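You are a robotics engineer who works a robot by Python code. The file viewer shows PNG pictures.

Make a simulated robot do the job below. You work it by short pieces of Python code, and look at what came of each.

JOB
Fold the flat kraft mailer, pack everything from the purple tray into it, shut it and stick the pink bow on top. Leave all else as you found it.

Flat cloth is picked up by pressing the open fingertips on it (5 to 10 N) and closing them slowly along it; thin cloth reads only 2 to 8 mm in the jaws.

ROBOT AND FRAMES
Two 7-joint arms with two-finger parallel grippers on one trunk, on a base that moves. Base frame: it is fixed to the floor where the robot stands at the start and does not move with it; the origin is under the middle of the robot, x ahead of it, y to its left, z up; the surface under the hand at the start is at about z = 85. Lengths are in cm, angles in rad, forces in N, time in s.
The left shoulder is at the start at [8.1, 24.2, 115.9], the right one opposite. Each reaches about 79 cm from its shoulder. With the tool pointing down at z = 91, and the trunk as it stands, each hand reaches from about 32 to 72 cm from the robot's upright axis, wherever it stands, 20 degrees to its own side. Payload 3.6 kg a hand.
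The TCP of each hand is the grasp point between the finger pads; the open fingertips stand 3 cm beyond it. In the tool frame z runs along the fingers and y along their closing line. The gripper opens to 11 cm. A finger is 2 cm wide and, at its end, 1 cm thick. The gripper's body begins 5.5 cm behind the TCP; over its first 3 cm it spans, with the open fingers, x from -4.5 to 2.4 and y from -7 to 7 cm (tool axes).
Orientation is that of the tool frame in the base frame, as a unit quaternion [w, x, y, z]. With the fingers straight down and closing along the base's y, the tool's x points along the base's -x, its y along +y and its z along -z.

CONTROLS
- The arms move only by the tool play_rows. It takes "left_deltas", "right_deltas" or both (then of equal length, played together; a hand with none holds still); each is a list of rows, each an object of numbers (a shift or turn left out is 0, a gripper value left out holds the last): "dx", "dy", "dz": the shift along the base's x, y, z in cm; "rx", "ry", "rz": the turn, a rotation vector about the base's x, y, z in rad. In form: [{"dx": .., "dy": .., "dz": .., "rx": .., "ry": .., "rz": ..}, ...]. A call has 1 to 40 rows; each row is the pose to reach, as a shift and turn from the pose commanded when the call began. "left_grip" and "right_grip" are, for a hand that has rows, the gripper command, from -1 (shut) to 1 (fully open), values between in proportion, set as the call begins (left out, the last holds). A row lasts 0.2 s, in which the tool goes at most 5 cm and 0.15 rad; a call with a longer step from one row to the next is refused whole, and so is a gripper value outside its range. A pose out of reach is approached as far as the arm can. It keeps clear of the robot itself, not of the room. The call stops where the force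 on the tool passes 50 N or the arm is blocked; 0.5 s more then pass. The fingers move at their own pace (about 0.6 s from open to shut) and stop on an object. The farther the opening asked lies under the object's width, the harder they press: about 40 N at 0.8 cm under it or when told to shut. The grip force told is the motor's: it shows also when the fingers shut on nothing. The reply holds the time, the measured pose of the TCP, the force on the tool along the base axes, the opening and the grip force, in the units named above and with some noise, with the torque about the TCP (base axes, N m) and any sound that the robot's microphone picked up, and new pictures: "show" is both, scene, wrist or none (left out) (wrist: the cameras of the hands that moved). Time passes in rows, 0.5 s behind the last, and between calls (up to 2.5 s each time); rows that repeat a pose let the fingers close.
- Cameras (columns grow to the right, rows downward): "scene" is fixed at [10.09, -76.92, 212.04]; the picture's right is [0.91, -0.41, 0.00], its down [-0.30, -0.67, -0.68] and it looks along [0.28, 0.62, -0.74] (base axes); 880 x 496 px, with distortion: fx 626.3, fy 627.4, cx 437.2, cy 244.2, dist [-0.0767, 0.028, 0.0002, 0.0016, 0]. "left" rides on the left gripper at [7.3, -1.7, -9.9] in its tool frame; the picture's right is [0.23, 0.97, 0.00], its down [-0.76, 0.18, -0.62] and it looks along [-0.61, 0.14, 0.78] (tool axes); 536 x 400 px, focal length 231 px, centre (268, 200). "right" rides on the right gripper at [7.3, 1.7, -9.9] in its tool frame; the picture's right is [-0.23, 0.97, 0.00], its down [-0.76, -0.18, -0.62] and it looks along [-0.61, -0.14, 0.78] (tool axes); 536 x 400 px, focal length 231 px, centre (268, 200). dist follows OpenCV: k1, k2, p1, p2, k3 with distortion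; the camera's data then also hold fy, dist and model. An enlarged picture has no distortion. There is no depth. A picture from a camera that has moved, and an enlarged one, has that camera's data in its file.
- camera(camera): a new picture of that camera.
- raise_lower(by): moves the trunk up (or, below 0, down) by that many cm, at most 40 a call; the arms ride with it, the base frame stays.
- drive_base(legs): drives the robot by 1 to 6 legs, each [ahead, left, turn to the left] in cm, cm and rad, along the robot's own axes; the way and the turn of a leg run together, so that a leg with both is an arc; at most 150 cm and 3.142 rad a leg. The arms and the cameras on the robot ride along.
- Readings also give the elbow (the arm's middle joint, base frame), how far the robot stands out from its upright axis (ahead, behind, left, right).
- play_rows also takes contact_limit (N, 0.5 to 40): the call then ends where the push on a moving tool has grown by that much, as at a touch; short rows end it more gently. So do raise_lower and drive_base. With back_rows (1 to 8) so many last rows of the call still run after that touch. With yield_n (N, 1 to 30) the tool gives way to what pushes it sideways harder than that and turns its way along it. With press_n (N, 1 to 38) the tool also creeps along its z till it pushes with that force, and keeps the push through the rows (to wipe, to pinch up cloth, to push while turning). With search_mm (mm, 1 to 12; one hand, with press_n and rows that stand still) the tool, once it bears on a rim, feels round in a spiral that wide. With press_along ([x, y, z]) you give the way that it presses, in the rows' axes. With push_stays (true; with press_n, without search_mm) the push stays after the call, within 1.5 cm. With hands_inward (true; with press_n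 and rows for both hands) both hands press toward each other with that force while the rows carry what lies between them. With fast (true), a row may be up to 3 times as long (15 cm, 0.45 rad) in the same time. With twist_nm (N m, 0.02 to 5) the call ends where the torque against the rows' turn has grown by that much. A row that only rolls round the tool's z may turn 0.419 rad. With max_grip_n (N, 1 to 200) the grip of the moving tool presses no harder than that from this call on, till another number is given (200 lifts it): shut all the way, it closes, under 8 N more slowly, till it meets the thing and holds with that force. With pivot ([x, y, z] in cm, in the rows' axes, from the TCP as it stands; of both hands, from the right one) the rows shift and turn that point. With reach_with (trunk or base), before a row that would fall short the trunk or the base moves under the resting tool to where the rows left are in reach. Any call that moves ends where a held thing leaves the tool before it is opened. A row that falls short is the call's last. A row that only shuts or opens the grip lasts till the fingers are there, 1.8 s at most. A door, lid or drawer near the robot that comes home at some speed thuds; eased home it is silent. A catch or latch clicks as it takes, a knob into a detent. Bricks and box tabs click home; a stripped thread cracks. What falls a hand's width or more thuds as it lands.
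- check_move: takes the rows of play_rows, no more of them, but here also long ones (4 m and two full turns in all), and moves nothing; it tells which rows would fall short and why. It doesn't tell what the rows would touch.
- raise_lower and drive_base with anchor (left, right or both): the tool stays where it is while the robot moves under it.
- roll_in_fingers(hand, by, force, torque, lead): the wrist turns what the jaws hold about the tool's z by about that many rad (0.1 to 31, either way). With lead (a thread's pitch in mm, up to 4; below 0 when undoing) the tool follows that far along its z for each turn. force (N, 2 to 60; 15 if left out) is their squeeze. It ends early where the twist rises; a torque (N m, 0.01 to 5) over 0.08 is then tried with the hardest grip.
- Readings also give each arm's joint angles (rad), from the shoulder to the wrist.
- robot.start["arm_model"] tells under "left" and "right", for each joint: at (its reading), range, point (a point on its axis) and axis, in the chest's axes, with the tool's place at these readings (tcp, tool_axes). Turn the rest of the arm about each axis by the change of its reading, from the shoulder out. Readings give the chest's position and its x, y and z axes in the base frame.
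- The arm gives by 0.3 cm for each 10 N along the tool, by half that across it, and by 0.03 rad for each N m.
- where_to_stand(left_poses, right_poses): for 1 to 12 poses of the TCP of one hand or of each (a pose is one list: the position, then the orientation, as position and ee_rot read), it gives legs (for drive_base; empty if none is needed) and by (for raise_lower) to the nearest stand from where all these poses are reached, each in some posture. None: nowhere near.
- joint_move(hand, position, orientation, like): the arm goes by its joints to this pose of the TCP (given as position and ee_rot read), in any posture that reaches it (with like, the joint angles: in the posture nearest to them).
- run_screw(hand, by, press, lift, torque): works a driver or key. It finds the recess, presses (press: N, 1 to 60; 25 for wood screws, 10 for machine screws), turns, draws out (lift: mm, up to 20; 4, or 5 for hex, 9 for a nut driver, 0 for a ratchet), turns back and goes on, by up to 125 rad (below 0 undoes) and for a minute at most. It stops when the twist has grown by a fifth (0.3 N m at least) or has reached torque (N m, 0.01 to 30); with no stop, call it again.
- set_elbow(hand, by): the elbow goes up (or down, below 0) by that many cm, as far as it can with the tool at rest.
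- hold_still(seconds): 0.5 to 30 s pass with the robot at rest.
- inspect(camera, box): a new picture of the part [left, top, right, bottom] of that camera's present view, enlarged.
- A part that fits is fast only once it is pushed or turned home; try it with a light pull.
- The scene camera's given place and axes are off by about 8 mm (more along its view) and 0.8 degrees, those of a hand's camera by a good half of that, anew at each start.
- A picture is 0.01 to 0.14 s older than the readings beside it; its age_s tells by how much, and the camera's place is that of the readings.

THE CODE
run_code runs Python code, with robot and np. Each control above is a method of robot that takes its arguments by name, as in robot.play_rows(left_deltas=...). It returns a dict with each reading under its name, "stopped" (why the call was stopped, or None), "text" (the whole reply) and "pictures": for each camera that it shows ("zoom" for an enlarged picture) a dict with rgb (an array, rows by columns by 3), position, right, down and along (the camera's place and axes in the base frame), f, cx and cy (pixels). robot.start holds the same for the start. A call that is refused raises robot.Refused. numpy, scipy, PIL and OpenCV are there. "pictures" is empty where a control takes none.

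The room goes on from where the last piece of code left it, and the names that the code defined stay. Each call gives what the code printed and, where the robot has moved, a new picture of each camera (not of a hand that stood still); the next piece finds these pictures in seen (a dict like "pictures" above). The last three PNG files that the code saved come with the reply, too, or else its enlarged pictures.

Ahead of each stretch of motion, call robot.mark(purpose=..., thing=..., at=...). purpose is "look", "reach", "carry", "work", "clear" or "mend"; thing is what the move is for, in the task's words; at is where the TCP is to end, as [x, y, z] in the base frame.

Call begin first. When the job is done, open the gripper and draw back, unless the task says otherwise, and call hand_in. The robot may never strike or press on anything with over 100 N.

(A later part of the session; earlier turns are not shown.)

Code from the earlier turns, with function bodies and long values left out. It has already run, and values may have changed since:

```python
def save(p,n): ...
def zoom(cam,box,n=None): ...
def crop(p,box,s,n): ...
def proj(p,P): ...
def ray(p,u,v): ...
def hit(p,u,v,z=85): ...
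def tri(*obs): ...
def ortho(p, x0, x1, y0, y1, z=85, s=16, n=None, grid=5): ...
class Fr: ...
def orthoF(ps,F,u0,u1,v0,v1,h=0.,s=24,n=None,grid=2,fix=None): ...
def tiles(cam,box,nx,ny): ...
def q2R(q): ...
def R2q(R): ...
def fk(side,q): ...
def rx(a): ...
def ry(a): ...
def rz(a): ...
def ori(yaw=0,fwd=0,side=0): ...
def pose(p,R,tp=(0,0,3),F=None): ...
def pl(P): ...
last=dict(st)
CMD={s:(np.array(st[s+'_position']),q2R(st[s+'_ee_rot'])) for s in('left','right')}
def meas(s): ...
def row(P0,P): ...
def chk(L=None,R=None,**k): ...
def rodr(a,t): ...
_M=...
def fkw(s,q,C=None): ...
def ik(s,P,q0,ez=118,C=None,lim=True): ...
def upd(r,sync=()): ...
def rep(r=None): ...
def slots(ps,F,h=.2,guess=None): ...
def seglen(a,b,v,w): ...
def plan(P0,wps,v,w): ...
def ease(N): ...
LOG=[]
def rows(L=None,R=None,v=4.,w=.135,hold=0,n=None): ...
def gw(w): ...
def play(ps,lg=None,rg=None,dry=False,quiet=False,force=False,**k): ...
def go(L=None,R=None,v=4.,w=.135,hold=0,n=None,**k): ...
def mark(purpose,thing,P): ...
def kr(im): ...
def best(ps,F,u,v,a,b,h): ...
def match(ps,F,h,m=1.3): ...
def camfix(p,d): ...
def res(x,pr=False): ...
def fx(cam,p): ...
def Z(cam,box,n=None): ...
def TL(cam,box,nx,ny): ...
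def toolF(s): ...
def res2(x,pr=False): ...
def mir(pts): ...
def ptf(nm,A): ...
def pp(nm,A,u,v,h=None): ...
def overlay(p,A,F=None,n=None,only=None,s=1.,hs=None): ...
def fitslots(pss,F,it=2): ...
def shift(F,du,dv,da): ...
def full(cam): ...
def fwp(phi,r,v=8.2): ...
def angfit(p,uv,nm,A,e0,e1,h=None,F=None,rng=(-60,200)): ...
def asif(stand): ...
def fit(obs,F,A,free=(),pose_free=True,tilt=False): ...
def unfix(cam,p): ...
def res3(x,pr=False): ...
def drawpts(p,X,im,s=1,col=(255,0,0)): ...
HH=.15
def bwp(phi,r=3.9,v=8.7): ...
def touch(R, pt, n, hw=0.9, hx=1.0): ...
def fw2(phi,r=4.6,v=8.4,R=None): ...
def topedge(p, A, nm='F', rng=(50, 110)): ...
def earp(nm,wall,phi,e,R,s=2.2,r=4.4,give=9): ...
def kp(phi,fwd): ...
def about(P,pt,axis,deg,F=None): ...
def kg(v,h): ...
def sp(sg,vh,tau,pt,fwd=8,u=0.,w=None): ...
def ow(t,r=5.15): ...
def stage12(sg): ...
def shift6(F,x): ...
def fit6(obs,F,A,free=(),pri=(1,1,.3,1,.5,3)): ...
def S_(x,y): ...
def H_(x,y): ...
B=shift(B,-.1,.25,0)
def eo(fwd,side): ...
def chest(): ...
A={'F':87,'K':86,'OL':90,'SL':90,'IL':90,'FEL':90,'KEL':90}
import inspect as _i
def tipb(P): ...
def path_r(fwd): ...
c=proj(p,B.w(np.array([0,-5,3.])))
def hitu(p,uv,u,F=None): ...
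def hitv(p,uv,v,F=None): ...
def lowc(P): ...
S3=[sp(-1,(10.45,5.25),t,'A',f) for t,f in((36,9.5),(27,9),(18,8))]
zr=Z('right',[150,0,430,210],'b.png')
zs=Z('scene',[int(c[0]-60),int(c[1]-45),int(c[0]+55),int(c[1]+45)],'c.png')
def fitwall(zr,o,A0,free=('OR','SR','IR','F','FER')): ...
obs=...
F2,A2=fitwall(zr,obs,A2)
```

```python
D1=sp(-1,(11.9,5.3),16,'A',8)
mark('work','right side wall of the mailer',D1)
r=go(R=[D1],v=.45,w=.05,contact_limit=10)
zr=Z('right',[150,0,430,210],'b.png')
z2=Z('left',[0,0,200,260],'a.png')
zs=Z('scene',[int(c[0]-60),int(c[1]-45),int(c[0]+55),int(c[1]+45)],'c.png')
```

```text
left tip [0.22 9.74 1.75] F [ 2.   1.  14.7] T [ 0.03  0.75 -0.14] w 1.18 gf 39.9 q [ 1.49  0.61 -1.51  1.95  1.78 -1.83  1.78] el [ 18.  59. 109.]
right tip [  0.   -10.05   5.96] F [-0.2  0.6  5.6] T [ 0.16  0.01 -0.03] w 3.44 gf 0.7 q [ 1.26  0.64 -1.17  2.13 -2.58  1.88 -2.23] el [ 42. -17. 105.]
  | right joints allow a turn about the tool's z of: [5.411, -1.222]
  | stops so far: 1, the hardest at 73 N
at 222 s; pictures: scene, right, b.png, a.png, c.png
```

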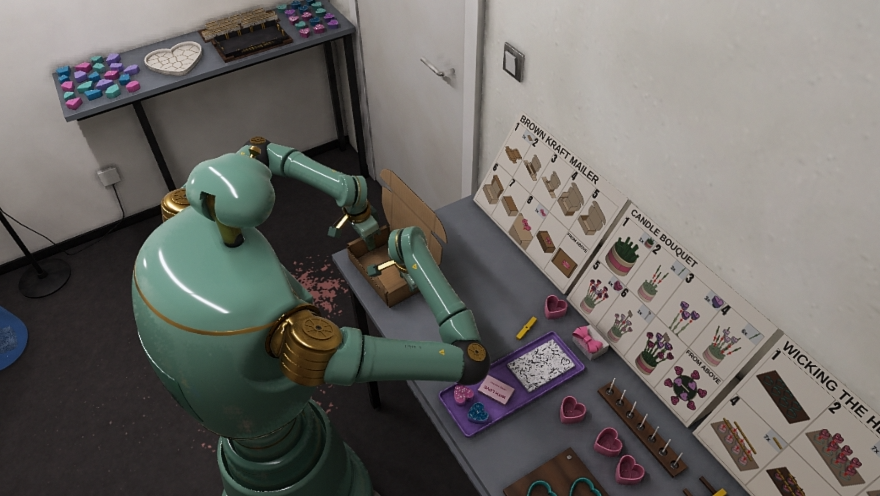

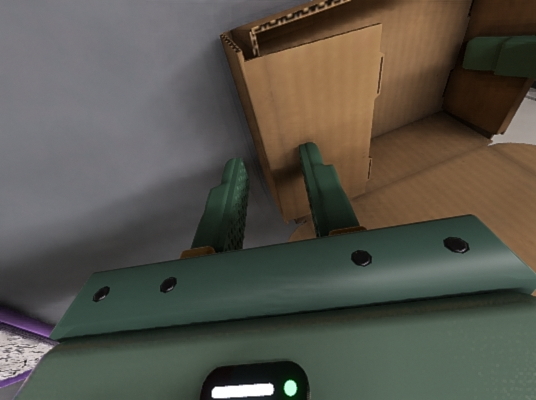

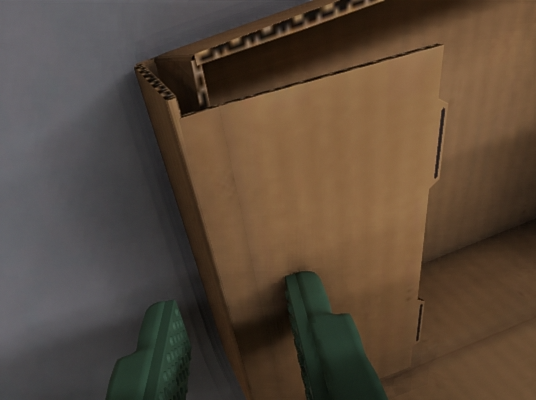

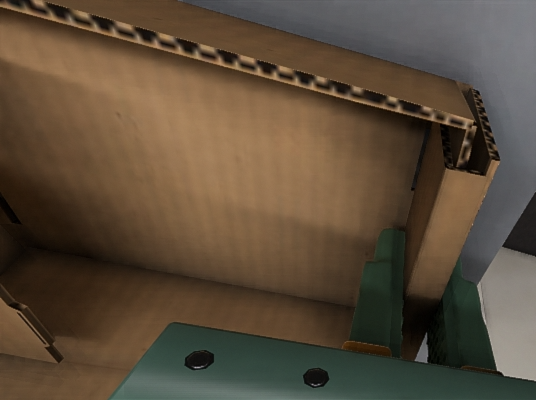

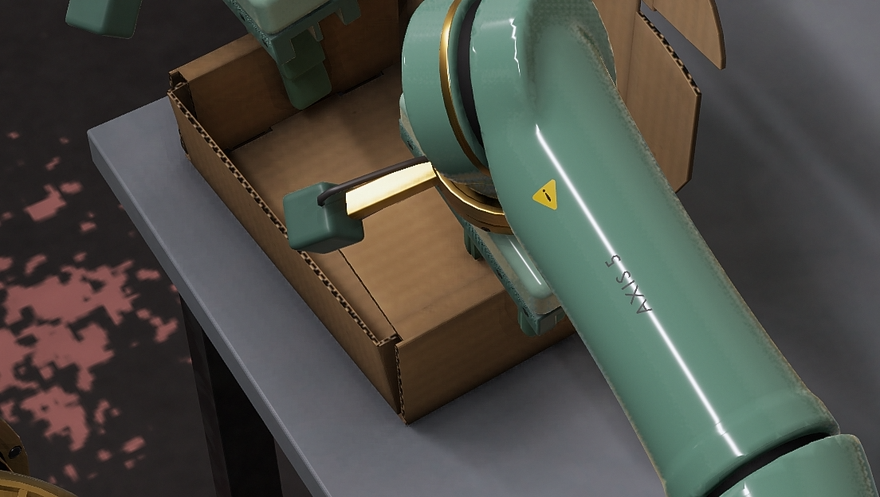

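```python
S4=[sp(-1,q,t,'c',8) for q,t in(((10.1,5.45),10),((10.1,4.9),4),((10.0,4.0),0),((9.8,3.0),0),((9.7,2.45),0))]
mark('work','right inner wall of the mailer',S4[-1])
r=go(R=S4,v=.5,w=.06,contact_limit=16)
zr=Z('right',[150,0,430,210],'b.png')
z2=Z('left',[0,0,200,260],'a.png')
zs=Z('scene',[int(c[0]-60),int(c[1]-45),int(c[0]+55),int(c[1]+45)],'c.png')
```

```text
left tip [0.21 9.73 1.75] F [-0.4  0.8 13.7] T [-0.01  0.11 -0.07] w 1.17 gf 40.3 q [ 1.49  0.61 -1.52  1.95  1.79 -1.83  1.79] el [ 18.  59. 109.]
right tip [-0.04 -9.64  2.28] F [-0.   0.9  2.3] T [ 0.08 -0.01  0.  ] w 3.43 gf 0.8 q [ 1.52  0.47 -1.55  1.97 -2.54  1.93 -2.13] el [ 44. -11. 110.]
  | right joints allow a turn about the tool's z of: [5.411, -1.222]
  | stops so far: 1, the hardest at 73 N
at 225 s; pictures: scene, right, b.png, a.png, c.png
```

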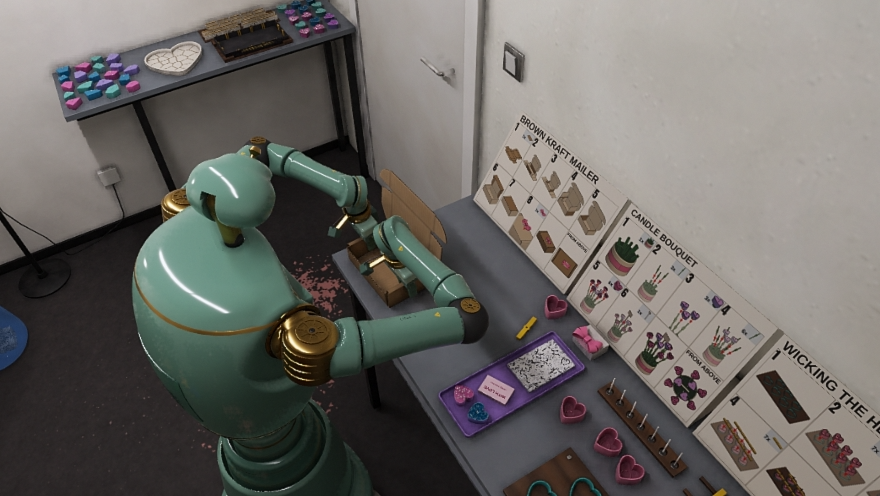

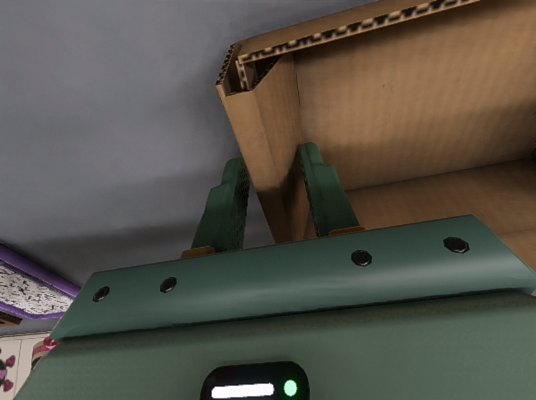

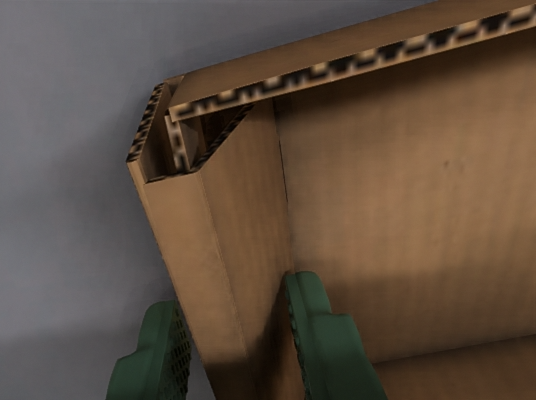

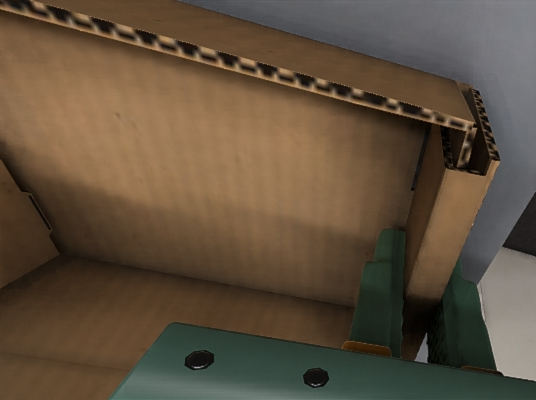

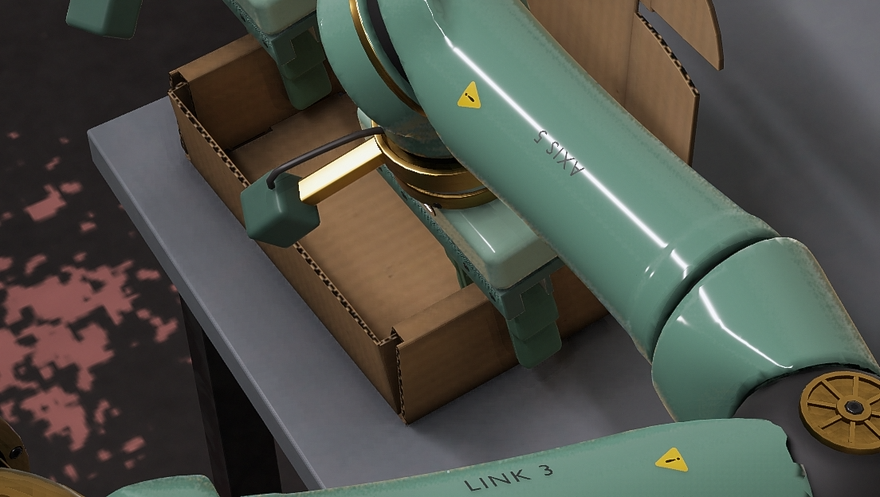

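```python
P=CMD['right']
mark('work','right inner wall of the mailer',P)
r=play({'right':[P]*7},rg=0,max_grip_n=19)
zr=Z('right',[150,0,430,210],'b.png')
z2=Z('left',[0,0,200,260],'a.png')
```

```text
left tip [0.08 9.65 1.76] F [-1.1  0.4 14.2] T [-0.01  0.15  0.08] w 1.18 gf 40.3 q [ 1.49  0.61 -1.51  1.95  1.79 -1.83  1.79] el [ 18.  59. 109.]
right tip [-0.12 -9.85  2.36] F [ 3.4 -1.6  4.3] T [-0.09 -0.06  0.08] w 1.24 gf 19.6 q [ 1.53  0.46 -1.56  1.97 -2.54  1.93 -2.13] el [ 44. -11. 110.]
  | right joints allow a turn about the tool's z of: [5.411, -1.222]
  | stops so far: 1, the hardest at 73 N
at 227 s; pictures: scene, right, b.png, a.png
```

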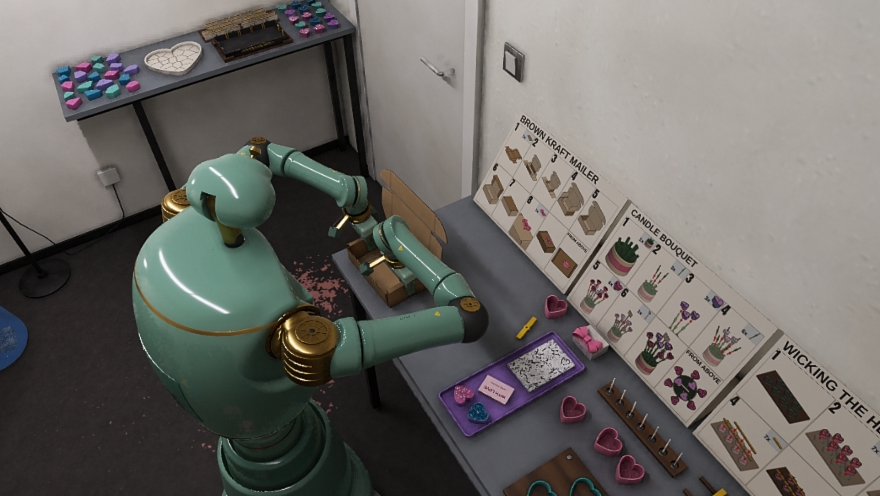

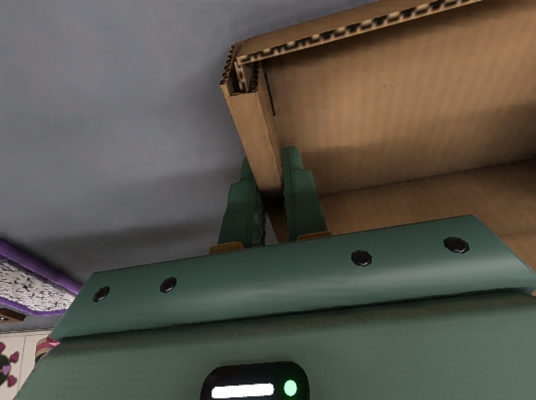

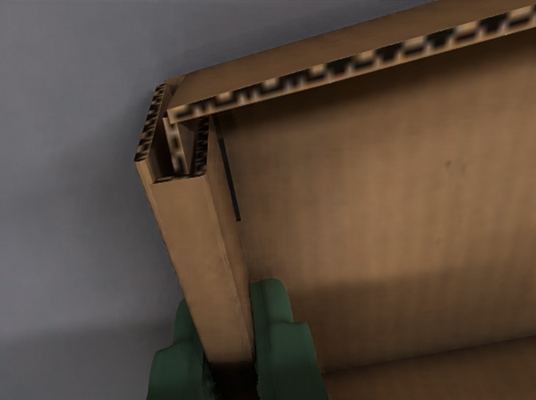

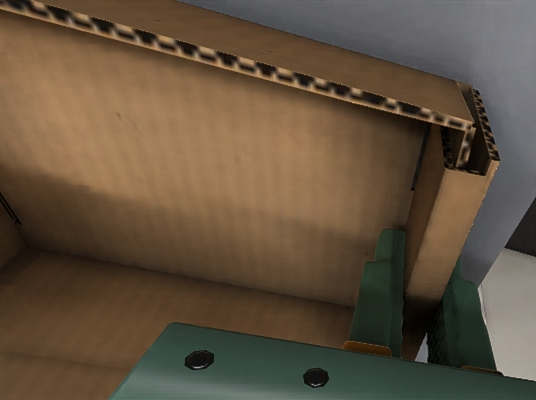

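```python
P=CMD['right']; D=(P[0]+np.array([0,0,-1.0]),P[1])
mark('work','right inner wall of the mailer (press tabs home)',D)
r=go(R=[D],v=.2,hold=2,rg=0,max_grip_n=9,contact_limit=26)
zr=Z('right',[150,0,430,210],'b.png')
z2=Z('left',[0,0,200,260],'a.png')
```

```text
left tip [0.07 9.66 1.76] F [ 1.9 -0.4 13.5] T [-0.04  0.36 -0.07] w 1.17 gf 40.0 q [ 1.49  0.61 -1.51  1.95  1.79 -1.83  1.78] el [ 18.  59. 109.]
right tip [ 0.03 -9.62  1.99] F [ 1.  -4.1 16. ] T [-0.2   0.01  0.  ] w 1.24 gf 10.3 q [ 1.52  0.46 -1.56  1.97 -2.55  1.92 -2.12] el [ 44. -11. 110.]
  | right joints allow a turn about the tool's z of: [5.236, -1.222]
  | heard: click, click
  | stops so far: 1, the hardest at 73 N
at 229 s; pictures: scene, right, b.png, a.png
```

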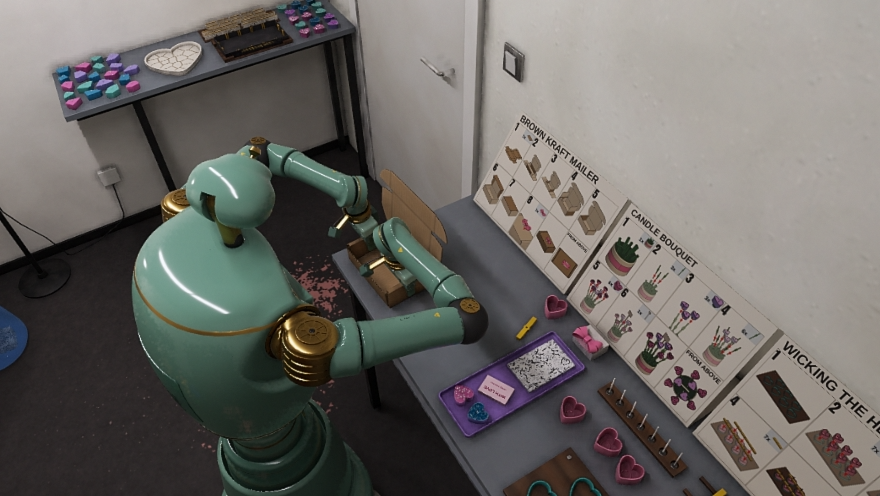

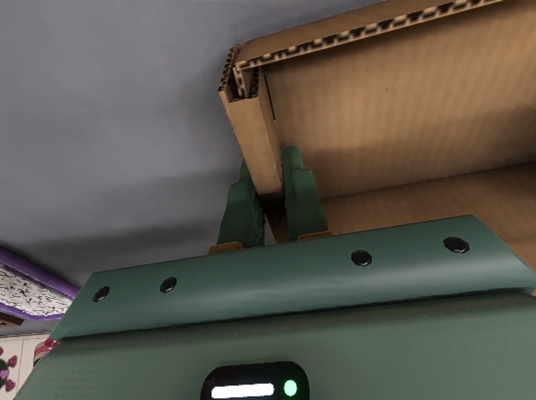

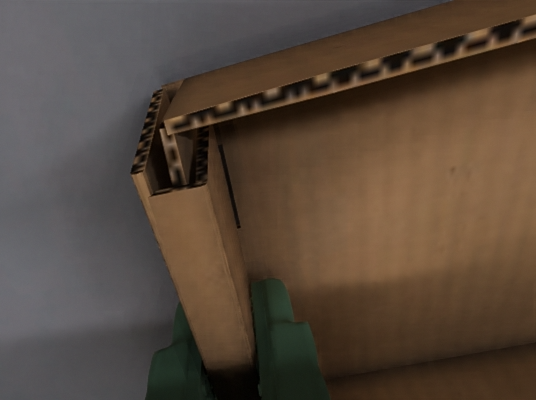

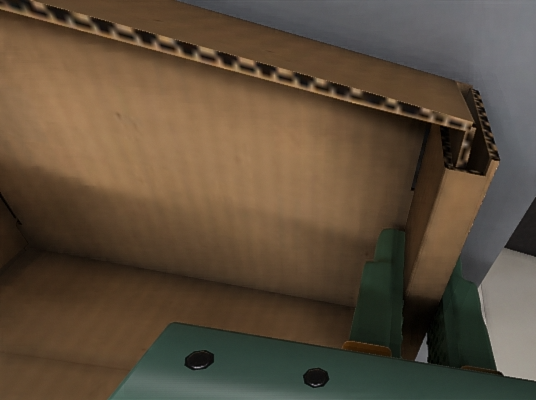

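```python
za=Z('scene',[475,165,565,255],'a.png')
zb=Z('scene',[510,195,600,295],'b.png')
zt=Z('scene',[430,320,600,445],'t.png')
```

```text
at 229 s; pictures: a.png, b.png, t.png
```

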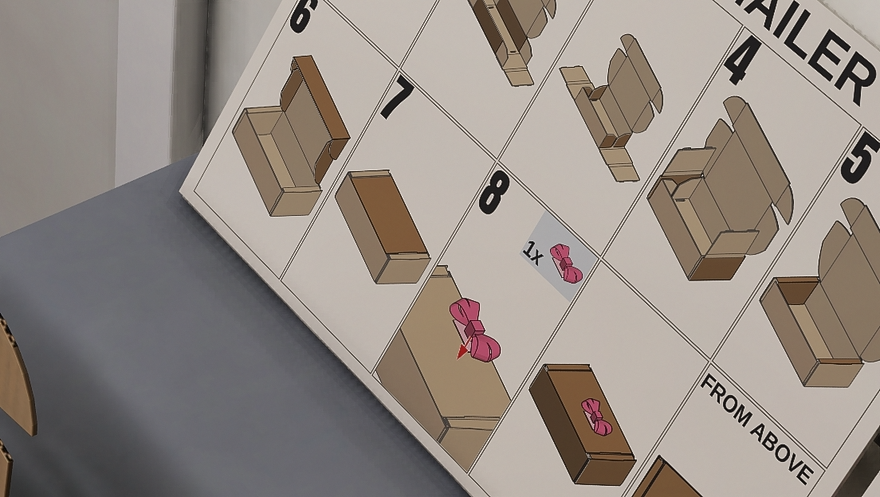

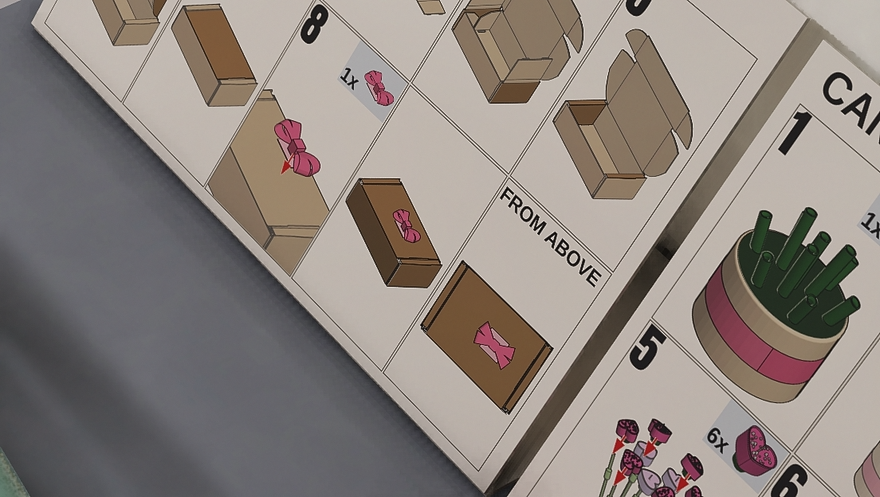

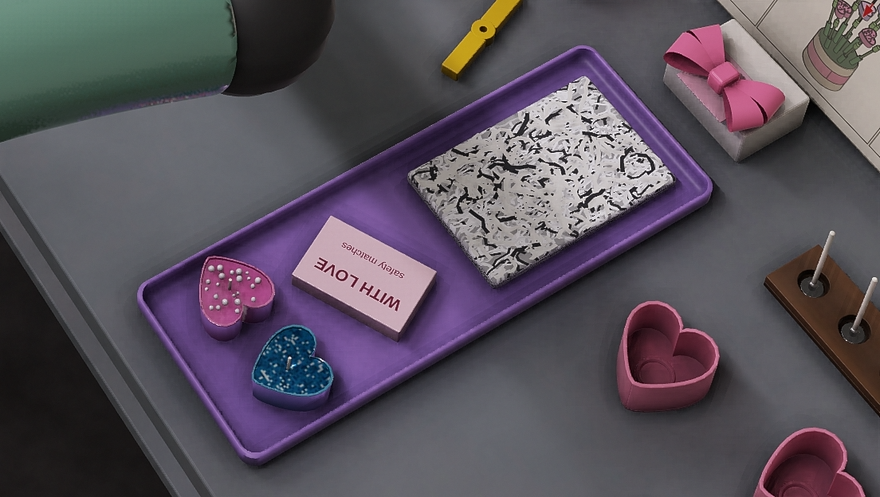

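```python
z_pad=Z('scene',[500,332,584,396],'a.png')
z_sm=Z('scene',[440,370,524,430],'b.png')
z_bow=Z('scene',[560,318,620,366],'c.png')
```

```text
at 229 s; pictures: a.png, b.png, c.png
```

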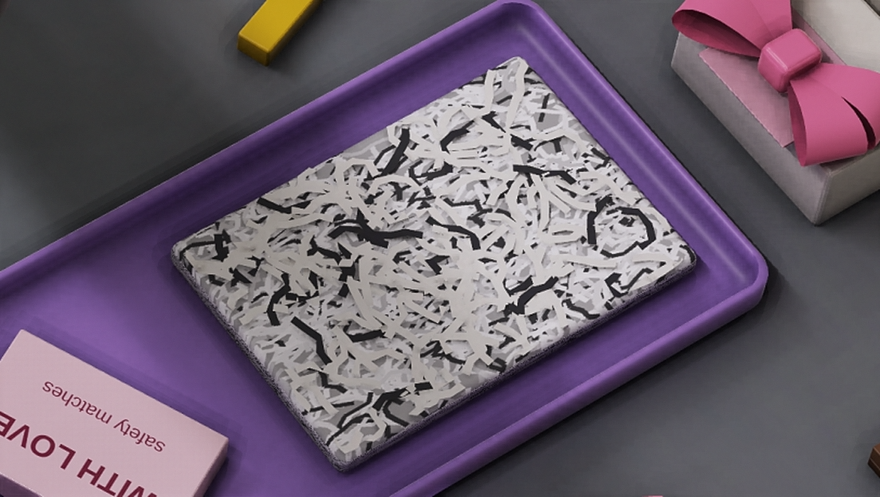

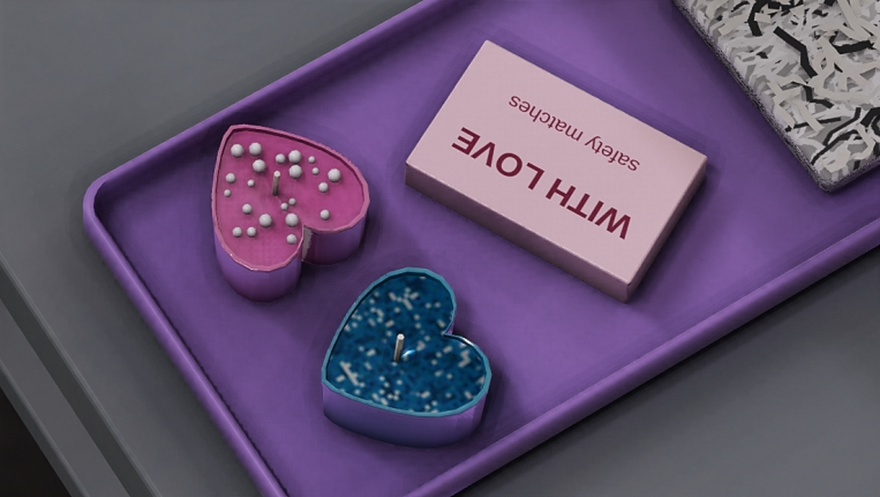

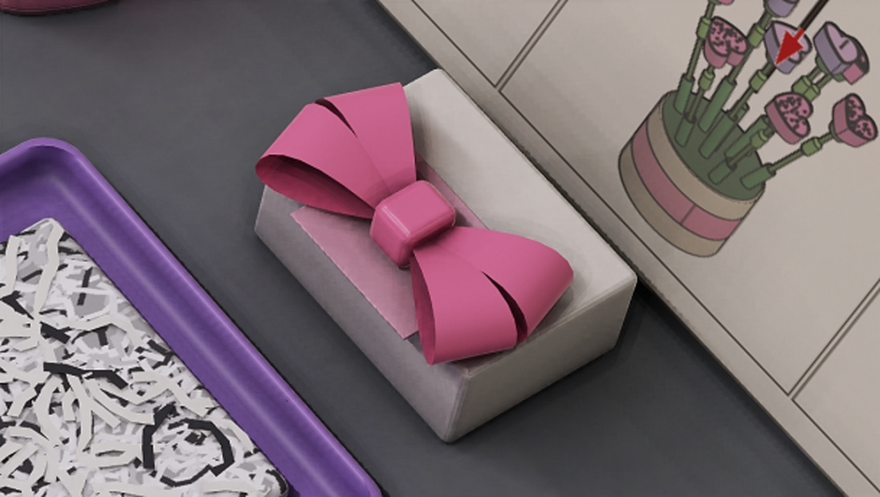

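```python
def vert(p,top,bot,zb):
    Xb=hit(p,*bot,zb); d=ray(p,*top); o=p['position']; t=((Xb-o)[:2]@d[:2])/(d[:2]@d[:2]); return (o+t*d)[2]-zb
print('pad th',vert(z_pad,(338,452),(343,474),85.2),'match',vert(z_sm,(631,283),(627,303),85.2),vert(z_sm,(406,163),(407,183),85.2),'candle',vert(z_sm,(323,380),(324,412),85.2),'foam',vert(z_bow,(466,376),(447,442),85.))
zt_=86.2
Cn=np.array([hit(z_pad,*uv,zt_) for uv in((172,243),(521,53),(697,251),(333,452))]); print(Cn.round(2))
print([np.linalg.norm(Cn[i]-Cn[(i+1)%4]).round(2) for i in range(4)],Cn.mean(0).round(2),np.degrees(np.arctan2(*(Cn[1]-Cn[0]+Cn[2]-Cn[3])[1::-1])))
Tr=np.array([hit(zt,*uv,86.3) for uv in((135,288),(585,42),(718,183),(250,460))]); print(Tr.round(2))
M=np.array([hit(z_sm,*uv,86.7) for uv in((487,40),(708,155),(631,283),(406,163))]); print(M.round(2),M.mean(0).round(2),[np.linalg.norm(M[i]-M[(i+1)%4]).round(2) for i in range(4)],np.degrees(np.arctan2(*(M[1]-M[0]+M[2]-M[3])[1::-1])))
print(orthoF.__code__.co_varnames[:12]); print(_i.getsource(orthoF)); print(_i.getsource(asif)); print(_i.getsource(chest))
```

```text
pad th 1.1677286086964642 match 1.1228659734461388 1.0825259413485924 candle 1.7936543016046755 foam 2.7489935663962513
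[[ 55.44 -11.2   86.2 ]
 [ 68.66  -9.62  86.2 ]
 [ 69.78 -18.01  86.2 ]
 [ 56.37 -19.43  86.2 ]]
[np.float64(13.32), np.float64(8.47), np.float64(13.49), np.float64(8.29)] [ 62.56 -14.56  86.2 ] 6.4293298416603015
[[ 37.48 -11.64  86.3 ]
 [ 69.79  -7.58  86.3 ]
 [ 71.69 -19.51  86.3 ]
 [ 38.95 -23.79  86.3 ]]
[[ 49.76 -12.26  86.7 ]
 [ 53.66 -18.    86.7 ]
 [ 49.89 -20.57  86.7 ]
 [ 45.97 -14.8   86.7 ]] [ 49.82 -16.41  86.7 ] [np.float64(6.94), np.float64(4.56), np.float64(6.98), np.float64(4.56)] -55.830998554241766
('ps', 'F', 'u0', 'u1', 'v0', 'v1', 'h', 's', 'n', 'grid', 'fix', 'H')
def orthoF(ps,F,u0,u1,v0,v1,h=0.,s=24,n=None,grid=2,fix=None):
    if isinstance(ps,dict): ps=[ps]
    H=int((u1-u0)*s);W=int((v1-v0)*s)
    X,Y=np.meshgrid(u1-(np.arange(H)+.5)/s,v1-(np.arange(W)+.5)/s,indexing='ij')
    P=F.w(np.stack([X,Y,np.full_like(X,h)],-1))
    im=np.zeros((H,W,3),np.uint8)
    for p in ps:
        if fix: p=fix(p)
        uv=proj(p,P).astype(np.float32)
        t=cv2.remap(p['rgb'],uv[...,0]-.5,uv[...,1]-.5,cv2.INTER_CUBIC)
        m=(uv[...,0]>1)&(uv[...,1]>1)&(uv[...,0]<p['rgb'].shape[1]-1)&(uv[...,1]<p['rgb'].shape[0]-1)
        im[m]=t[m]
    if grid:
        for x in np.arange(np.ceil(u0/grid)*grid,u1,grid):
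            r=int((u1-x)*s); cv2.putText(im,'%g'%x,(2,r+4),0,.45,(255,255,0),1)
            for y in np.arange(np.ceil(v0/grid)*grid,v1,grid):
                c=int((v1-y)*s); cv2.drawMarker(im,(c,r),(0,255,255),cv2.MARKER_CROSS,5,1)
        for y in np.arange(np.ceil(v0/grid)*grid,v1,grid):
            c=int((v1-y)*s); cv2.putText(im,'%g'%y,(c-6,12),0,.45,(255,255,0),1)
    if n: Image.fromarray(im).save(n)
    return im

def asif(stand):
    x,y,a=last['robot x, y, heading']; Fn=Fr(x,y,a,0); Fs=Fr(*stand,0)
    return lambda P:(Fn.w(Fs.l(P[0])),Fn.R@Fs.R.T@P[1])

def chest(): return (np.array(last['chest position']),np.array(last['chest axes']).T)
at 229 s; pictures: none, as the robot has not moved
```

```python
def RZX(z,x):
    z=np.array(z,float); z/=np.linalg.norm(z); x=np.array(x,float); x-=z*(x@z); x/=np.linalg.norm(x); return np.array([x,np.cross(z,x),z]).T
def chest_at(stand):
    x,y,a=last['robot x, y, heading']; Fn=Fr(x,y,a,0); Fs=Fr(*stand,0); c,R=chest()
    return (Fs.w(Fn.l(c)),Fs.R@Fn.R.T@R)
def standB(u,v,da=0):
    X=B.w(np.array([u,v,0.])); return (X[0],X[1],B.a+da)
def onpanel(nm,A_,pt,zloc,xloc):
    R,t=ptf(nm,A_); return pose(R@np.array([pt[0],pt[1],HH])+t,R@RZX(zloc,xloc))
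def Tpose(T,cam,K=86,lid=0,sg=-1):
    return onpanel('T',{'K':K,'lid':lid,'T':T},(24.63+2.8,sg*8.3),(0,-sg,0),(cam,0,0))
def Wpose(sg,w,lid,cam,K=86,el=45):
    nm='WL' if sg>0 else 'WR'; e=np.radians(el)
    return onpanel(nm,{'K':K,'lid':lid,nm:w},(12+6.0,sg*(8.75+3.0)),(-np.sin(e),-sg*np.cos(e),0),(cam*np.cos(e),-cam*sg*np.sin(e),0))
def Cpose(sg,lid,T,Cc,cam,K=86,psi=0):
    nm='CL' if sg>0 else 'CR'; e=np.radians(psi)
    return onpanel(nm,{'K':K,'lid':lid,'T':T,nm:Cc},(24.63+2.3,sg*(9.92+2.3)),(-np.cos(e),sg*np.sin(e),0),(-cam*np.sin(e),-cam*sg*np.cos(e),0))
def feas(s,path,C,ezs=(100,108,116),verbose=True):
    out=[]
    for ez in ezs:
        seen_=[]
        for j5,j6,j7 in((2,-1,1),(-2,1,-2),(-2,1,1.5),(2,-1,-2),(0,1,0),(0,-1,0),(2,1,0),(-2,-1,0)):
            q,e,_=ik(s,path[0],np.array([1.2,.8,-1.3,1.9,j5,j6,j7]),ez,C)
            if e>.05 or any(np.abs(q-k).max()<.3 for k in seen_): continue
            seen_.append(q); Q=[q];E=[e];EL=[]
            for P in path[1:]:
                q,e,el=ik(s,P,q,ez,C); Q.append(q);E.append(e);EL.append(el[2])
            Q=np.array(Q); out.append((ez,max(E),np.abs(np.diff(Q,axis=0)).max(),Q))
            if verbose and max(E)<.1: print('  ez',ez,'err %.2f step %.2f'%(max(E),out[-1][2]),Q[0].round(1),'->',Q[-1].round(1),'min|J6| %.2f'%np.abs(Q[:,5]).min(),'elz %.0f-%.0f'%(min(EL),max(EL)))
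    return out
import time; t0=time.time()
C=chest()
for cam in(1,-1):
    print('T roll cam',cam); feas('right',[Tpose(T,cam) for T in range(0,161,20)],C)
C2=chest_at(standB(-54,0))
for s,sg in(('right',-1),('left',1)):
  for cam in(1,-1):
    print(s,'wing cam',cam); feas(s,[Wpose(sg,w,0,cam) for w in range(0,91,15)]+[Wpose(sg,90,l,cam) for l in(14,28,41)],C2)
print(time.time()-t0)
```

```text
T roll cam 1
  ez 100 err 0.00 step 0.40 [ 0.9  0.8 -0.7  1.8  2.6 -0.9  2.3] -> [ 0.9  0.8 -0.9  1.7  2.7 -0.9 -0.8] min|J6| 0.82 elz 100-100
  ez 100 err 0.01 step 0.38 [ 1.5  0.9 -1.6  1.8 -2.9 -0.7  1.5] -> [ 1.4  0.9 -1.6  1.7 -2.9 -0.7 -1.4] min|J6| 0.66 elz 109-112
  ez 108 err 0.01 step 0.37 [ 1.1  0.9 -1.   1.8  2.9 -0.8  2. ] -> [ 1.   0.9 -1.   1.7  2.9 -0.8 -0.9] min|J6| 0.72 elz 102-105
  ez 108 err 0.00 step 0.38 [ 1.5  0.9 -1.6  1.8 -2.9 -0.7  1.5] -> [ 1.4  0.9 -1.6  1.7 -2.9 -0.7 -1.4] min|J6| 0.66 elz 109-112
  ez 116 err 0.02 step 0.37 [ 1.1  0.9 -1.   1.8  2.9 -0.8  2. ] -> [ 1.   0.9 -1.   1.7  2.9 -0.8 -0.9] min|J6| 0.72 elz 102-105
  ez 116 err 0.00 step 0.40 [ 1.8  0.9 -2.   1.8 -2.5 -0.8  1.3] -> [ 1.8  0.8 -2.2  1.7 -2.3 -0.9 -1.8] min|J6| 0.73 elz 116-116
T roll cam -1
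  ez 100 err 0.01 step 1.40 [ 0.9  0.8 -0.7  1.8  2.6 -0.9 -0.9] -> [ 0.7 -0.4  0.6  1.7  2.4 -2.8 -2.6] min|J6| 0.82 elz 90-100
  ez 100 err 0.00 step 0.40 [ 0.9  0.8 -0.7  1.8 -1.1  0.9  1.8] -> [ 0.9  0.8 -0.9  1.8 -0.8  0.9 -1.2] min|J6| 0.82 elz 100-100
  ez 108 err 0.02 step 1.40 [ 1.1  0.9 -1.   1.8  2.9 -0.8 -1.1] -> [ 0.7 -0.4  0.6  1.7  2.4 -2.8 -2.6] min|J6| 0.72 elz 90-105
  ez 108 err 0.00 step 0.41 [ 1.3  0.9 -1.3  1.8 -0.4  0.7  1.4] -> [ 1.3  0.9 -1.5  1.7 -0.2  0.7 -1.7] min|J6| 0.66 elz 108-108
  ez 116 err 0.03 step 1.40 [ 1.1  0.9 -1.   1.8  2.9 -0.8 -1.1] -> [ 0.7 -0.4  0.6  1.7  2.4 -2.8 -2.6] min|J6| 0.72 elz 90-105
  ez 116 err 0.00 step 0.41 [ 1.8  0.9 -2.   1.8  0.2  0.8  0.9] -> [ 1.8  0.8 -2.2  1.7  0.4  0.9 -2.2] min|J6| 0.73 elz 116-116
right wing cam 1
right wing cam -1
  ez 100 err 0.00 step 0.75 [ 1.1  0.   0.   1.1  2.  -2.7 -0. ] -> [ 1.2  0.5 -1.6  2.1  0.2 -2.   2.3] min|J6| 1.63 elz 100-100
  ez 108 err 0.00 step 0.50 [ 1.4  0.5 -1.   1.1  2.4 -1.7 -0.5] -> [ 1.5  0.4 -2.   2.1  0.5 -2.2  2.7] min|J6| 1.24 elz 108-108
  ez 116 err 0.00 step 0.64 [ 1.8  0.6 -1.7  1.1  2.8 -1.4 -0.8] -> [ 1.7  0.3 -2.3  2.1  0.7 -2.3  3. ] min|J6| 0.87 elz 113-116
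left wing cam 1
left wing cam -1
  ez 100 err 0.00 step 0.75 [ 1.1  0.1  0.   1.1  2.  -2.7 -0. ] -> [ 1.1  0.5 -1.6  2.1  0.1 -2.   2.3] min|J6| 1.63 elz 100-100
  ez 108 err 0.00 step 0.50 [ 1.4  0.5 -1.   1.1  2.4 -1.7 -0.5] -> [ 1.5  0.5 -2.   2.1  0.5 -2.2  2.7] min|J6| 1.24 elz 108-108
  ez 116 err 0.00 step 0.63 [ 1.8  0.6 -1.7  1.1  2.8 -1.4 -0.9] -> [ 1.7  0.3 -2.3  2.1  0.7 -2.2  3. ] min|J6| 0.87 elz 114-116
45.68789982795715
at 229 s; pictures: none, as the robot has not moved
```

```python
def follow(s,path,q,C,ez):
    Q=[];E=[];EL=[]
    for P in path:
        q,e,el=ik(s,P,q,ez,C); Q.append(q);E.append(e);EL.append(el[2])
    return np.array(Q),np.array(E),np.array(EL)
for ub in(-54,-60,-66):
  C2=chest_at(standB(ub,0))
  for ez in(96,104):
    Q,E,EL=follow('left',[Wpose(1,w,0,-1) for w in range(0,91,15)]+[Wpose(1,90,l,-1) for l in(14,28,41)],np.array([1.4,.5,-1,1.1,2.4,-1.7,-.5]),C2,ez)
    print(ub,ez,'wing',E.max().round(2),Q[0].round(1),Q[6].round(1),Q[-1].round(1))
    pth=[Cpose(1,44,50,c_,-1) for c_ in(90,60,30,0)]
    Q2,E,EL=follow('left',pth,Q[-1],C2,ez); print('    ear',E.max().round(2),Q2[0].round(1),Q2[-1].round(1))
    pth=[Cpose(1,l,94-l,90,-1) for l in(44,60,75,94)]
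    Q3,E,EL=follow('left',pth,Q2[0],C2,ez); print('    close',E.max().round(2),Q3[-1].round(1),EL.round(0))
print(_M['left'][0].round(2),_M['left'][1].round(1),_M['left'][2])
```

```text
-54 96 wing 0.01 [ 1.1  0.1  0.   1.1  2.  -2.7 -0. ] [ 1.   0.2 -0.7  2.   1.1 -2.4  1.7] [ 0.9  0.5 -1.4  2.1 -0.  -1.8  2. ]
    ear 0.0 [ 0.9  0.6 -1.5  2.3 -0.1 -2.   2.1] [ 0.9  0.7 -1.3  2.4 -0.1 -1.9  0.4]
    close 0.0 [ 1.   0.5 -1.9  2.1 -0.1 -2.2  2.6] [96. 96. 96. 96.]
-54 104 wing 0.0 [ 1.2  0.4 -0.6  1.1  2.2 -2.  -0.4] [ 1.3  0.4 -1.1  2.   1.3 -2.1  1.9] [ 1.3  0.5 -1.8  2.1  0.3 -2.1  2.5]
    ear 0.0 [ 1.3  0.5 -1.9  2.3  0.3 -2.3  2.6] [ 1.3  0.7 -1.8  2.4  0.2 -2.2  0.9]
    close 0.0 [ 1.2  0.4 -2.2  2.1  0.3 -2.6  3. ] [104. 104. 103. 100.]
-60 96 wing 0.08 [ 1.5  0.1  0.   0.4  1.6 -2.2 -0.7] [ 1.   0.  -0.5  1.7  0.8 -2.2  1.3] [ 0.9  0.5 -1.3  1.9 -0.1 -1.6  1.9]
    ear 0.0 [ 0.9  0.6 -1.3  2.1 -0.2 -1.7  1.9] [ 0.9  0.6 -1.2  2.2 -0.1 -1.7  0.3]
    close 0.0 [ 1.   0.6 -1.7  2.  -0.2 -1.9  2.4] [96. 96. 96. 96.]
-60 104 wing 0.04 [ 1.5  0.1  0.   0.4  1.6 -2.2 -0.7] [ 1.3  0.4 -1.   1.7  1.2 -2.   1.6] [ 1.3  0.5 -1.7  1.9  0.2 -1.8  2.3]
    ear 0.0 [ 1.3  0.6 -1.8  2.1  0.1 -2.   2.4] [ 1.3  0.7 -1.6  2.2  0.1 -1.9  0.7]
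    close 0.0 [ 1.4  0.4 -2.2  2.   0.3 -2.4  3. ] [104. 104. 104. 104.]
-66 96 wing 4.85 [ 1.6  0.1 -0.5  0.2  1.9 -1.9 -0.9] [ 1.  -0.2 -0.2  1.4  0.4 -1.9  0.8] [ 1.   0.4 -1.2  1.7 -0.1 -1.4  1.8]
    ear 0.0 [ 0.9  0.5 -1.2  1.9 -0.2 -1.5  1.8] [ 0.9  0.5 -1.1  2.  -0.2 -1.4  0.2]
    close 0.0 [ 1.   0.5 -1.6  1.8 -0.3 -1.7  2.3] [96. 96. 96. 96.]
-66 104 wing 4.85 [ 1.6  0.1 -0.6  0.2  2.  -1.9 -0.9] [ 1.3  0.2 -0.9  1.4  1.  -1.8  1.4] [ 1.3  0.5 -1.7  1.7  0.1 -1.5  2.2]
    ear 0.0 [ 1.3  0.5 -1.7  1.9  0.  -1.7  2.3] [ 1.3  0.6 -1.6  2.   0.  -1.7  0.6]
    close 0.0 [ 1.4  0.4 -2.1  1.8  0.1 -2.   2.7] [104. 104. 104. 104.]
[[ 0.   -1.   -0.  ]
 [-0.24 -0.    0.97]
 [-0.35 -0.93 -0.09]
 [ 0.5  -0.11 -0.86]
 [-0.63  0.63 -0.45]
 [-0.93  0.1   0.34]
 [-0.17  0.    0.99]] [[ 1.9 17.4  0. ]
 [ 1.9 24.2  0. ]
 [ 5.2 32.9  0.8]
 [15.2 52.2  4.2]
 [22.8 48.7  9.1]
 [35.2 36.4 17.9]
 [36.1 36.4 12.5]] [ 1.81287  1.20079 -1.26536  1.90101  2.67873 -2.46388  1.68826]
at 229 s; pictures: none, as the robot has not moved
```

```python
C=chest()
PF=Fr(62.56,-14.56,np.radians(6.43),85.) 
print(PF.o,PF.a)
HOV=pose((-2.5,0,11),ori(0,0,0),F=PF)
HP=np.array([[x,y,z] for x in(-4.5,2.4) for y in(-7,7) for z in(-5.5,-8.5)]+[[0,6,3],[0,-6,3],[9.5,3.5,-9.9],[9.5,0,-9.9],[7.3,1.7,-13]])
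def sweep(s,qa,qb,C):
    out=[]
    for t in np.linspace(0,1,21):
        p,R,pts,_=fkw(s,qa+(qb-qa)*t,C); X=HP@R.T+p; Xb=np.array([B.l(x) for x in X])
        out.append((t,p.round(0),X[:,2].min().round(0),X[:,0].max().round(0),Xb[:,1].max().round(0),R[:,2].round(1)))
    return out
UP=pose((-1,-22,15),ori(0,8,0))
qa,e,el=ik('right',UP,np.array(last['right_joint angles']),110,C); print(qa.round(2),e)
for ez in(104,110):
    qb,e,el=ik('right',HOV,np.array([1.3,.7,-1.3,1.5,1.8,-1.8,1.2]),ez,C); print(qb.round(2),e,el)
for o in sweep('right',qa,qb,C): print(o)
```

```text
[ 62.56 -14.56  85.  ] 0.11222467090323539
[ 1.42  0.78 -0.99  2.23 -2.76  2.61 -2.75] 2.158752229709355e-13
[ 1.05  0.94 -0.44  1.55  2.41 -2.86  1.79] 0.0017294717226282229 [ 37.18889935 -27.43026244 105.57517784]
[ 1.25  1.08 -0.81  1.55  2.24 -2.4   1.47] 4.087514688217264e-12 [ 36.73353516 -29.9265431  110.        ]
(np.float64(0.0), array([ 43.,   6., 103.]), np.float64(100.0), np.float64(48.0), np.float64(-15.0), array([ 0.1,  0. , -1. ]))
(np.float64(0.05), array([ 43.,   7., 103.]), np.float64(99.0), np.float64(48.0), np.float64(-14.0), array([ 0.1,  0.1, -1. ]))
(np.float64(0.1), array([ 42.,   9., 103.]), np.float64(99.0), np.float64(48.0), np.float64(-11.0), array([-0. ,  0.3, -1. ]))
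(np.float64(0.15000000000000002), array([ 41.,  12., 105.]), np.float64(99.0), np.float64(48.0), np.float64(-9.0), array([-0.2,  0.4, -0.9]))
(np.float64(0.2), array([ 41.,  14., 107.]), np.float64(101.0), np.float64(49.0), np.float64(-7.0), array([-0.3,  0.6, -0.8]))
(np.float64(0.25), array([ 40.,  16., 110.]), np.float64(105.0), np.float64(50.0), np.float64(-5.0), array([-0.3,  0.7, -0.6]))
(np.float64(0.30000000000000004), array([ 41.,  18., 115.]), np.float64(109.0), np.float64(52.0), np.float64(-5.0), array([-0.4,  0.9, -0.3]))
(np.float64(0.35000000000000003), array([ 43.,  19., 119.]), np.float64(113.0), np.float64(54.0), np.float64(-5.0), array([-0.3,  0.9, -0.1]))
(np.float64(0.4), array([ 47.,  18., 123.]), np.float64(117.0), np.float64(56.0), np.float64(-7.0), array([-0.2,  1. ,  0.1]))
(np.float64(0.45), array([ 52.,  17., 126.]), np.float64(117.0), np.float64(59.0), np.float64(-9.0), array([0. , 1. , 0.3]))
(np.float64(0.5), array([ 57.,  15., 127.]), np.float64(117.0), np.float64(63.0), np.float64(-13.0), array([0.3, 0.9, 0.4]))
(np.float64(0.55), array([ 63.,  12., 127.]), np.float64(116.0), np.float64(67.0), np.float64(-18.0), array([0.5, 0.8, 0.4]))
(np.float64(0.6000000000000001), array([ 68.,   8., 125.]), np.float64(116.0), np.float64(71.0), np.float64(-22.0), array([0.7, 0.7, 0.3]))
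(np.float64(0.65), array([ 71.,   4., 121.]), np.float64(113.0), np.float64(75.0), np.float64(-24.0), array([0.9, 0.5, 0.1]))
(np.float64(0.7000000000000001), array([ 73.,   1., 116.]), np.float64(109.0), np.float64(78.0), np.float64(-26.0), array([ 0.9,  0.4, -0.2]))
(np.float64(0.75), array([ 73.,  -3., 111.]), np.float64(107.0), np.float64(79.0), np.float64(-28.0), array([ 0.9,  0.3, -0.4]))
(np.float64(0.8), array([ 72.,  -6., 107.]), np.float64(103.0), np.float64(77.0), np.float64(-31.0), array([ 0.8,  0.2, -0.6]))
(np.float64(0.8500000000000001), array([ 69.,  -8., 103.]), np.float64(100.0), np.float64(74.0), np.float64(-33.0), array([ 0.6,  0.1, -0.8]))
(np.float64(0.9), array([ 66., -11., 101.]), np.float64(98.0), np.float64(70.0), np.float64(-35.0), array([ 0.4,  0.1, -0.9]))
(np.float64(0.9500000000000001), array([ 63., -13., 100.]), np.float64(97.0), np.float64(68.0), np.float64(-37.0), array([ 0.2,  0. , -1. ]))
(np.float64(1.0), array([ 60., -15.,  99.]), np.float64(96.0), np.float64(65.0), np.float64(-38.0), array([-0.,  0., -1.]))
at 229 s; pictures: none, as the robot has not moved
```

```python
LW=[pose((0,9.7,4),ori(0,8,0)),pose((-0.3,10.5,8.5),ori(0,8,0)),pose((-1,21,10.5),ori(0,8,-8))]
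HOV=pose((0,0,6.5),ori(180,0,0),F=PF)
RW=[pose((0,-9.7,4),ori(0,8,0)),pose((-.3,-10.5,9),ori(0,8,0)),pose((-1,-19,12.5),ori(-40,5,0)),pose((6,-31,13),ori(-105,2,0)),pose((12,-41,11),ori(-160,0,0)),HOV]
print(tipb(HOV))
print(chk(L=[LW[0]]*3+LW,R=RW))
a=rows(R=RW,v=3.5,w=.145)['right']; b=rows(L=LW,v=2.5)['left']; print(len(a),len(b))
a=[CMD['right']]+a; b=[CMD['left']]+b; b+= [b[-1]]*(len(a)-len(b))
play({'left':b,'right':a},dry=True)
```

```text
[ 13.27 -45.63   6.5 ]
right hand would fall short: row 6 (row 6: joint 3, 7 at its end (1 is at the shoulder); short by 3.4 cm and 3.002 rad; another posture of the arm reaches the last pose; with reach_with the robot looks for a place from which the rows are in reach)
26 9
27 rows: right hand would fall short: row 26, 27 (row 26: joint 3, 7 at its end (1 is at the shoulder); short by 0.8 cm and 3.072 rad; another posture of the arm reaches the last pose; with reach_with the robot looks for a place from which the rows are in reach)
at 229 s; pictures: scene
```

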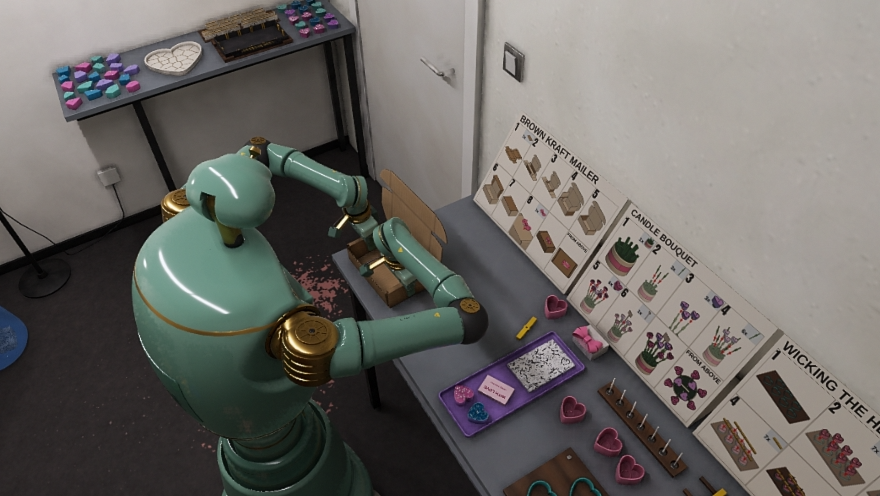

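```python
def rowsfor(P0,Ps):
    out=[];prev=np.zeros(3)
    for P in Ps:
        d=row(P0,P); v=np.array([d.get(k,0) for k in('rx','ry','rz')]); n=np.linalg.norm(v)
        if n>1e-6:
            v2=v*(n-2*np.pi)/n
            if np.linalg.norm(v2-prev)<np.linalg.norm(v-prev): v=v2
        d.update(rx=float(v[0]),ry=float(v[1]),rz=float(v[2])); out.append(d); prev=v
    return out
def play(ps,lg=None,rg=None,dry=False,quiet=False,force=False,**k):
    a={s+'_deltas':rowsfor(CMD[s],ps[s]) for s in ps}
    t=robot.check_move(**a)['text']
    if dry: print(len(list(ps.values())[0]),'rows:',t); return t
    if 'every row is in reach' not in t and not force: raise RuntimeError(t)
    if lg is not None: a['left_grip']=gw(lg)
    if rg is not None: a['right_grip']=gw(rg)
    r=upd(robot.play_rows(**a,**k)); LOG.append(r['text'])
    for s in ps: CMD[s]=meas(s) if (r['stopped'] or 'press_n' in k or 'yield_n' in k) else ps[s][-1]
    if not quiet: rep(r)
    return r
def chk(L=None,R=None,**k):
    a={}
    if L: a['left_deltas']=rowsfor(CMD['left'],L)
    if R: a['right_deltas']=rowsfor(CMD['right'],R)
    return robot.check_move(**a,**k)['text']
play({'left':b,'right':a},dry=True)
```

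```text
27 rows: every row is in reach
at 229 s; pictures: scene
```

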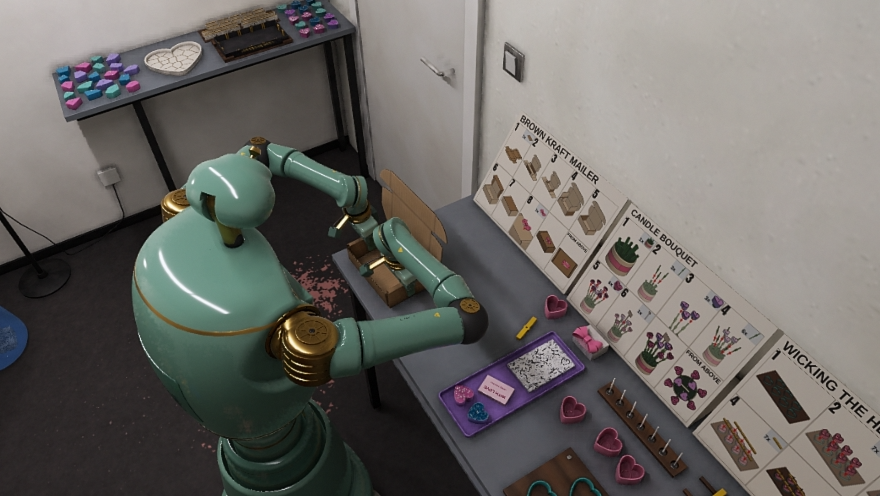

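```python
mark('reach','paper pad in the purple tray',HOV)
r=play({'left':b,'right':a},lg=3.0,rg=9.2,max_grip_n=200)
pr=full('right')
zr=Z('right',[90,0,450,270],'a.png')
z=Z('scene',[int(c[0]-110),int(c[1]-80),int(c[0]+110),int(c[1]+60)],'z.png')
```

```text
left tip [-0.92 21.04 10.45] F [ 1.1 -0.6 -0.1] T [-0.01 -0.01  0.01] w 3.01 gf 0.0 q [ 1.58  1.01 -1.34  2.02  2.09 -1.81  1.44] el [  7.  66. 114.]
right tip [ 13.23 -45.4    6.37] F [-0.2 -0.3 -0.2] T [ 0.02 -0.   -0.04] w 9.17 gf 0.1 q [ 1.28  1.05 -0.96  1.42 -2.57  2.14 -0.24] el [ 37. -29. 110.]
  | left joints allow a turn about the tool's z of: [4.887, -1.571]
  | right joints allow a turn about the tool's z of: [3.316, -2.967]
  | stops so far: 1, the hardest at 73 N
at 237 s; pictures: scene, right, left, a.png, z.png
```

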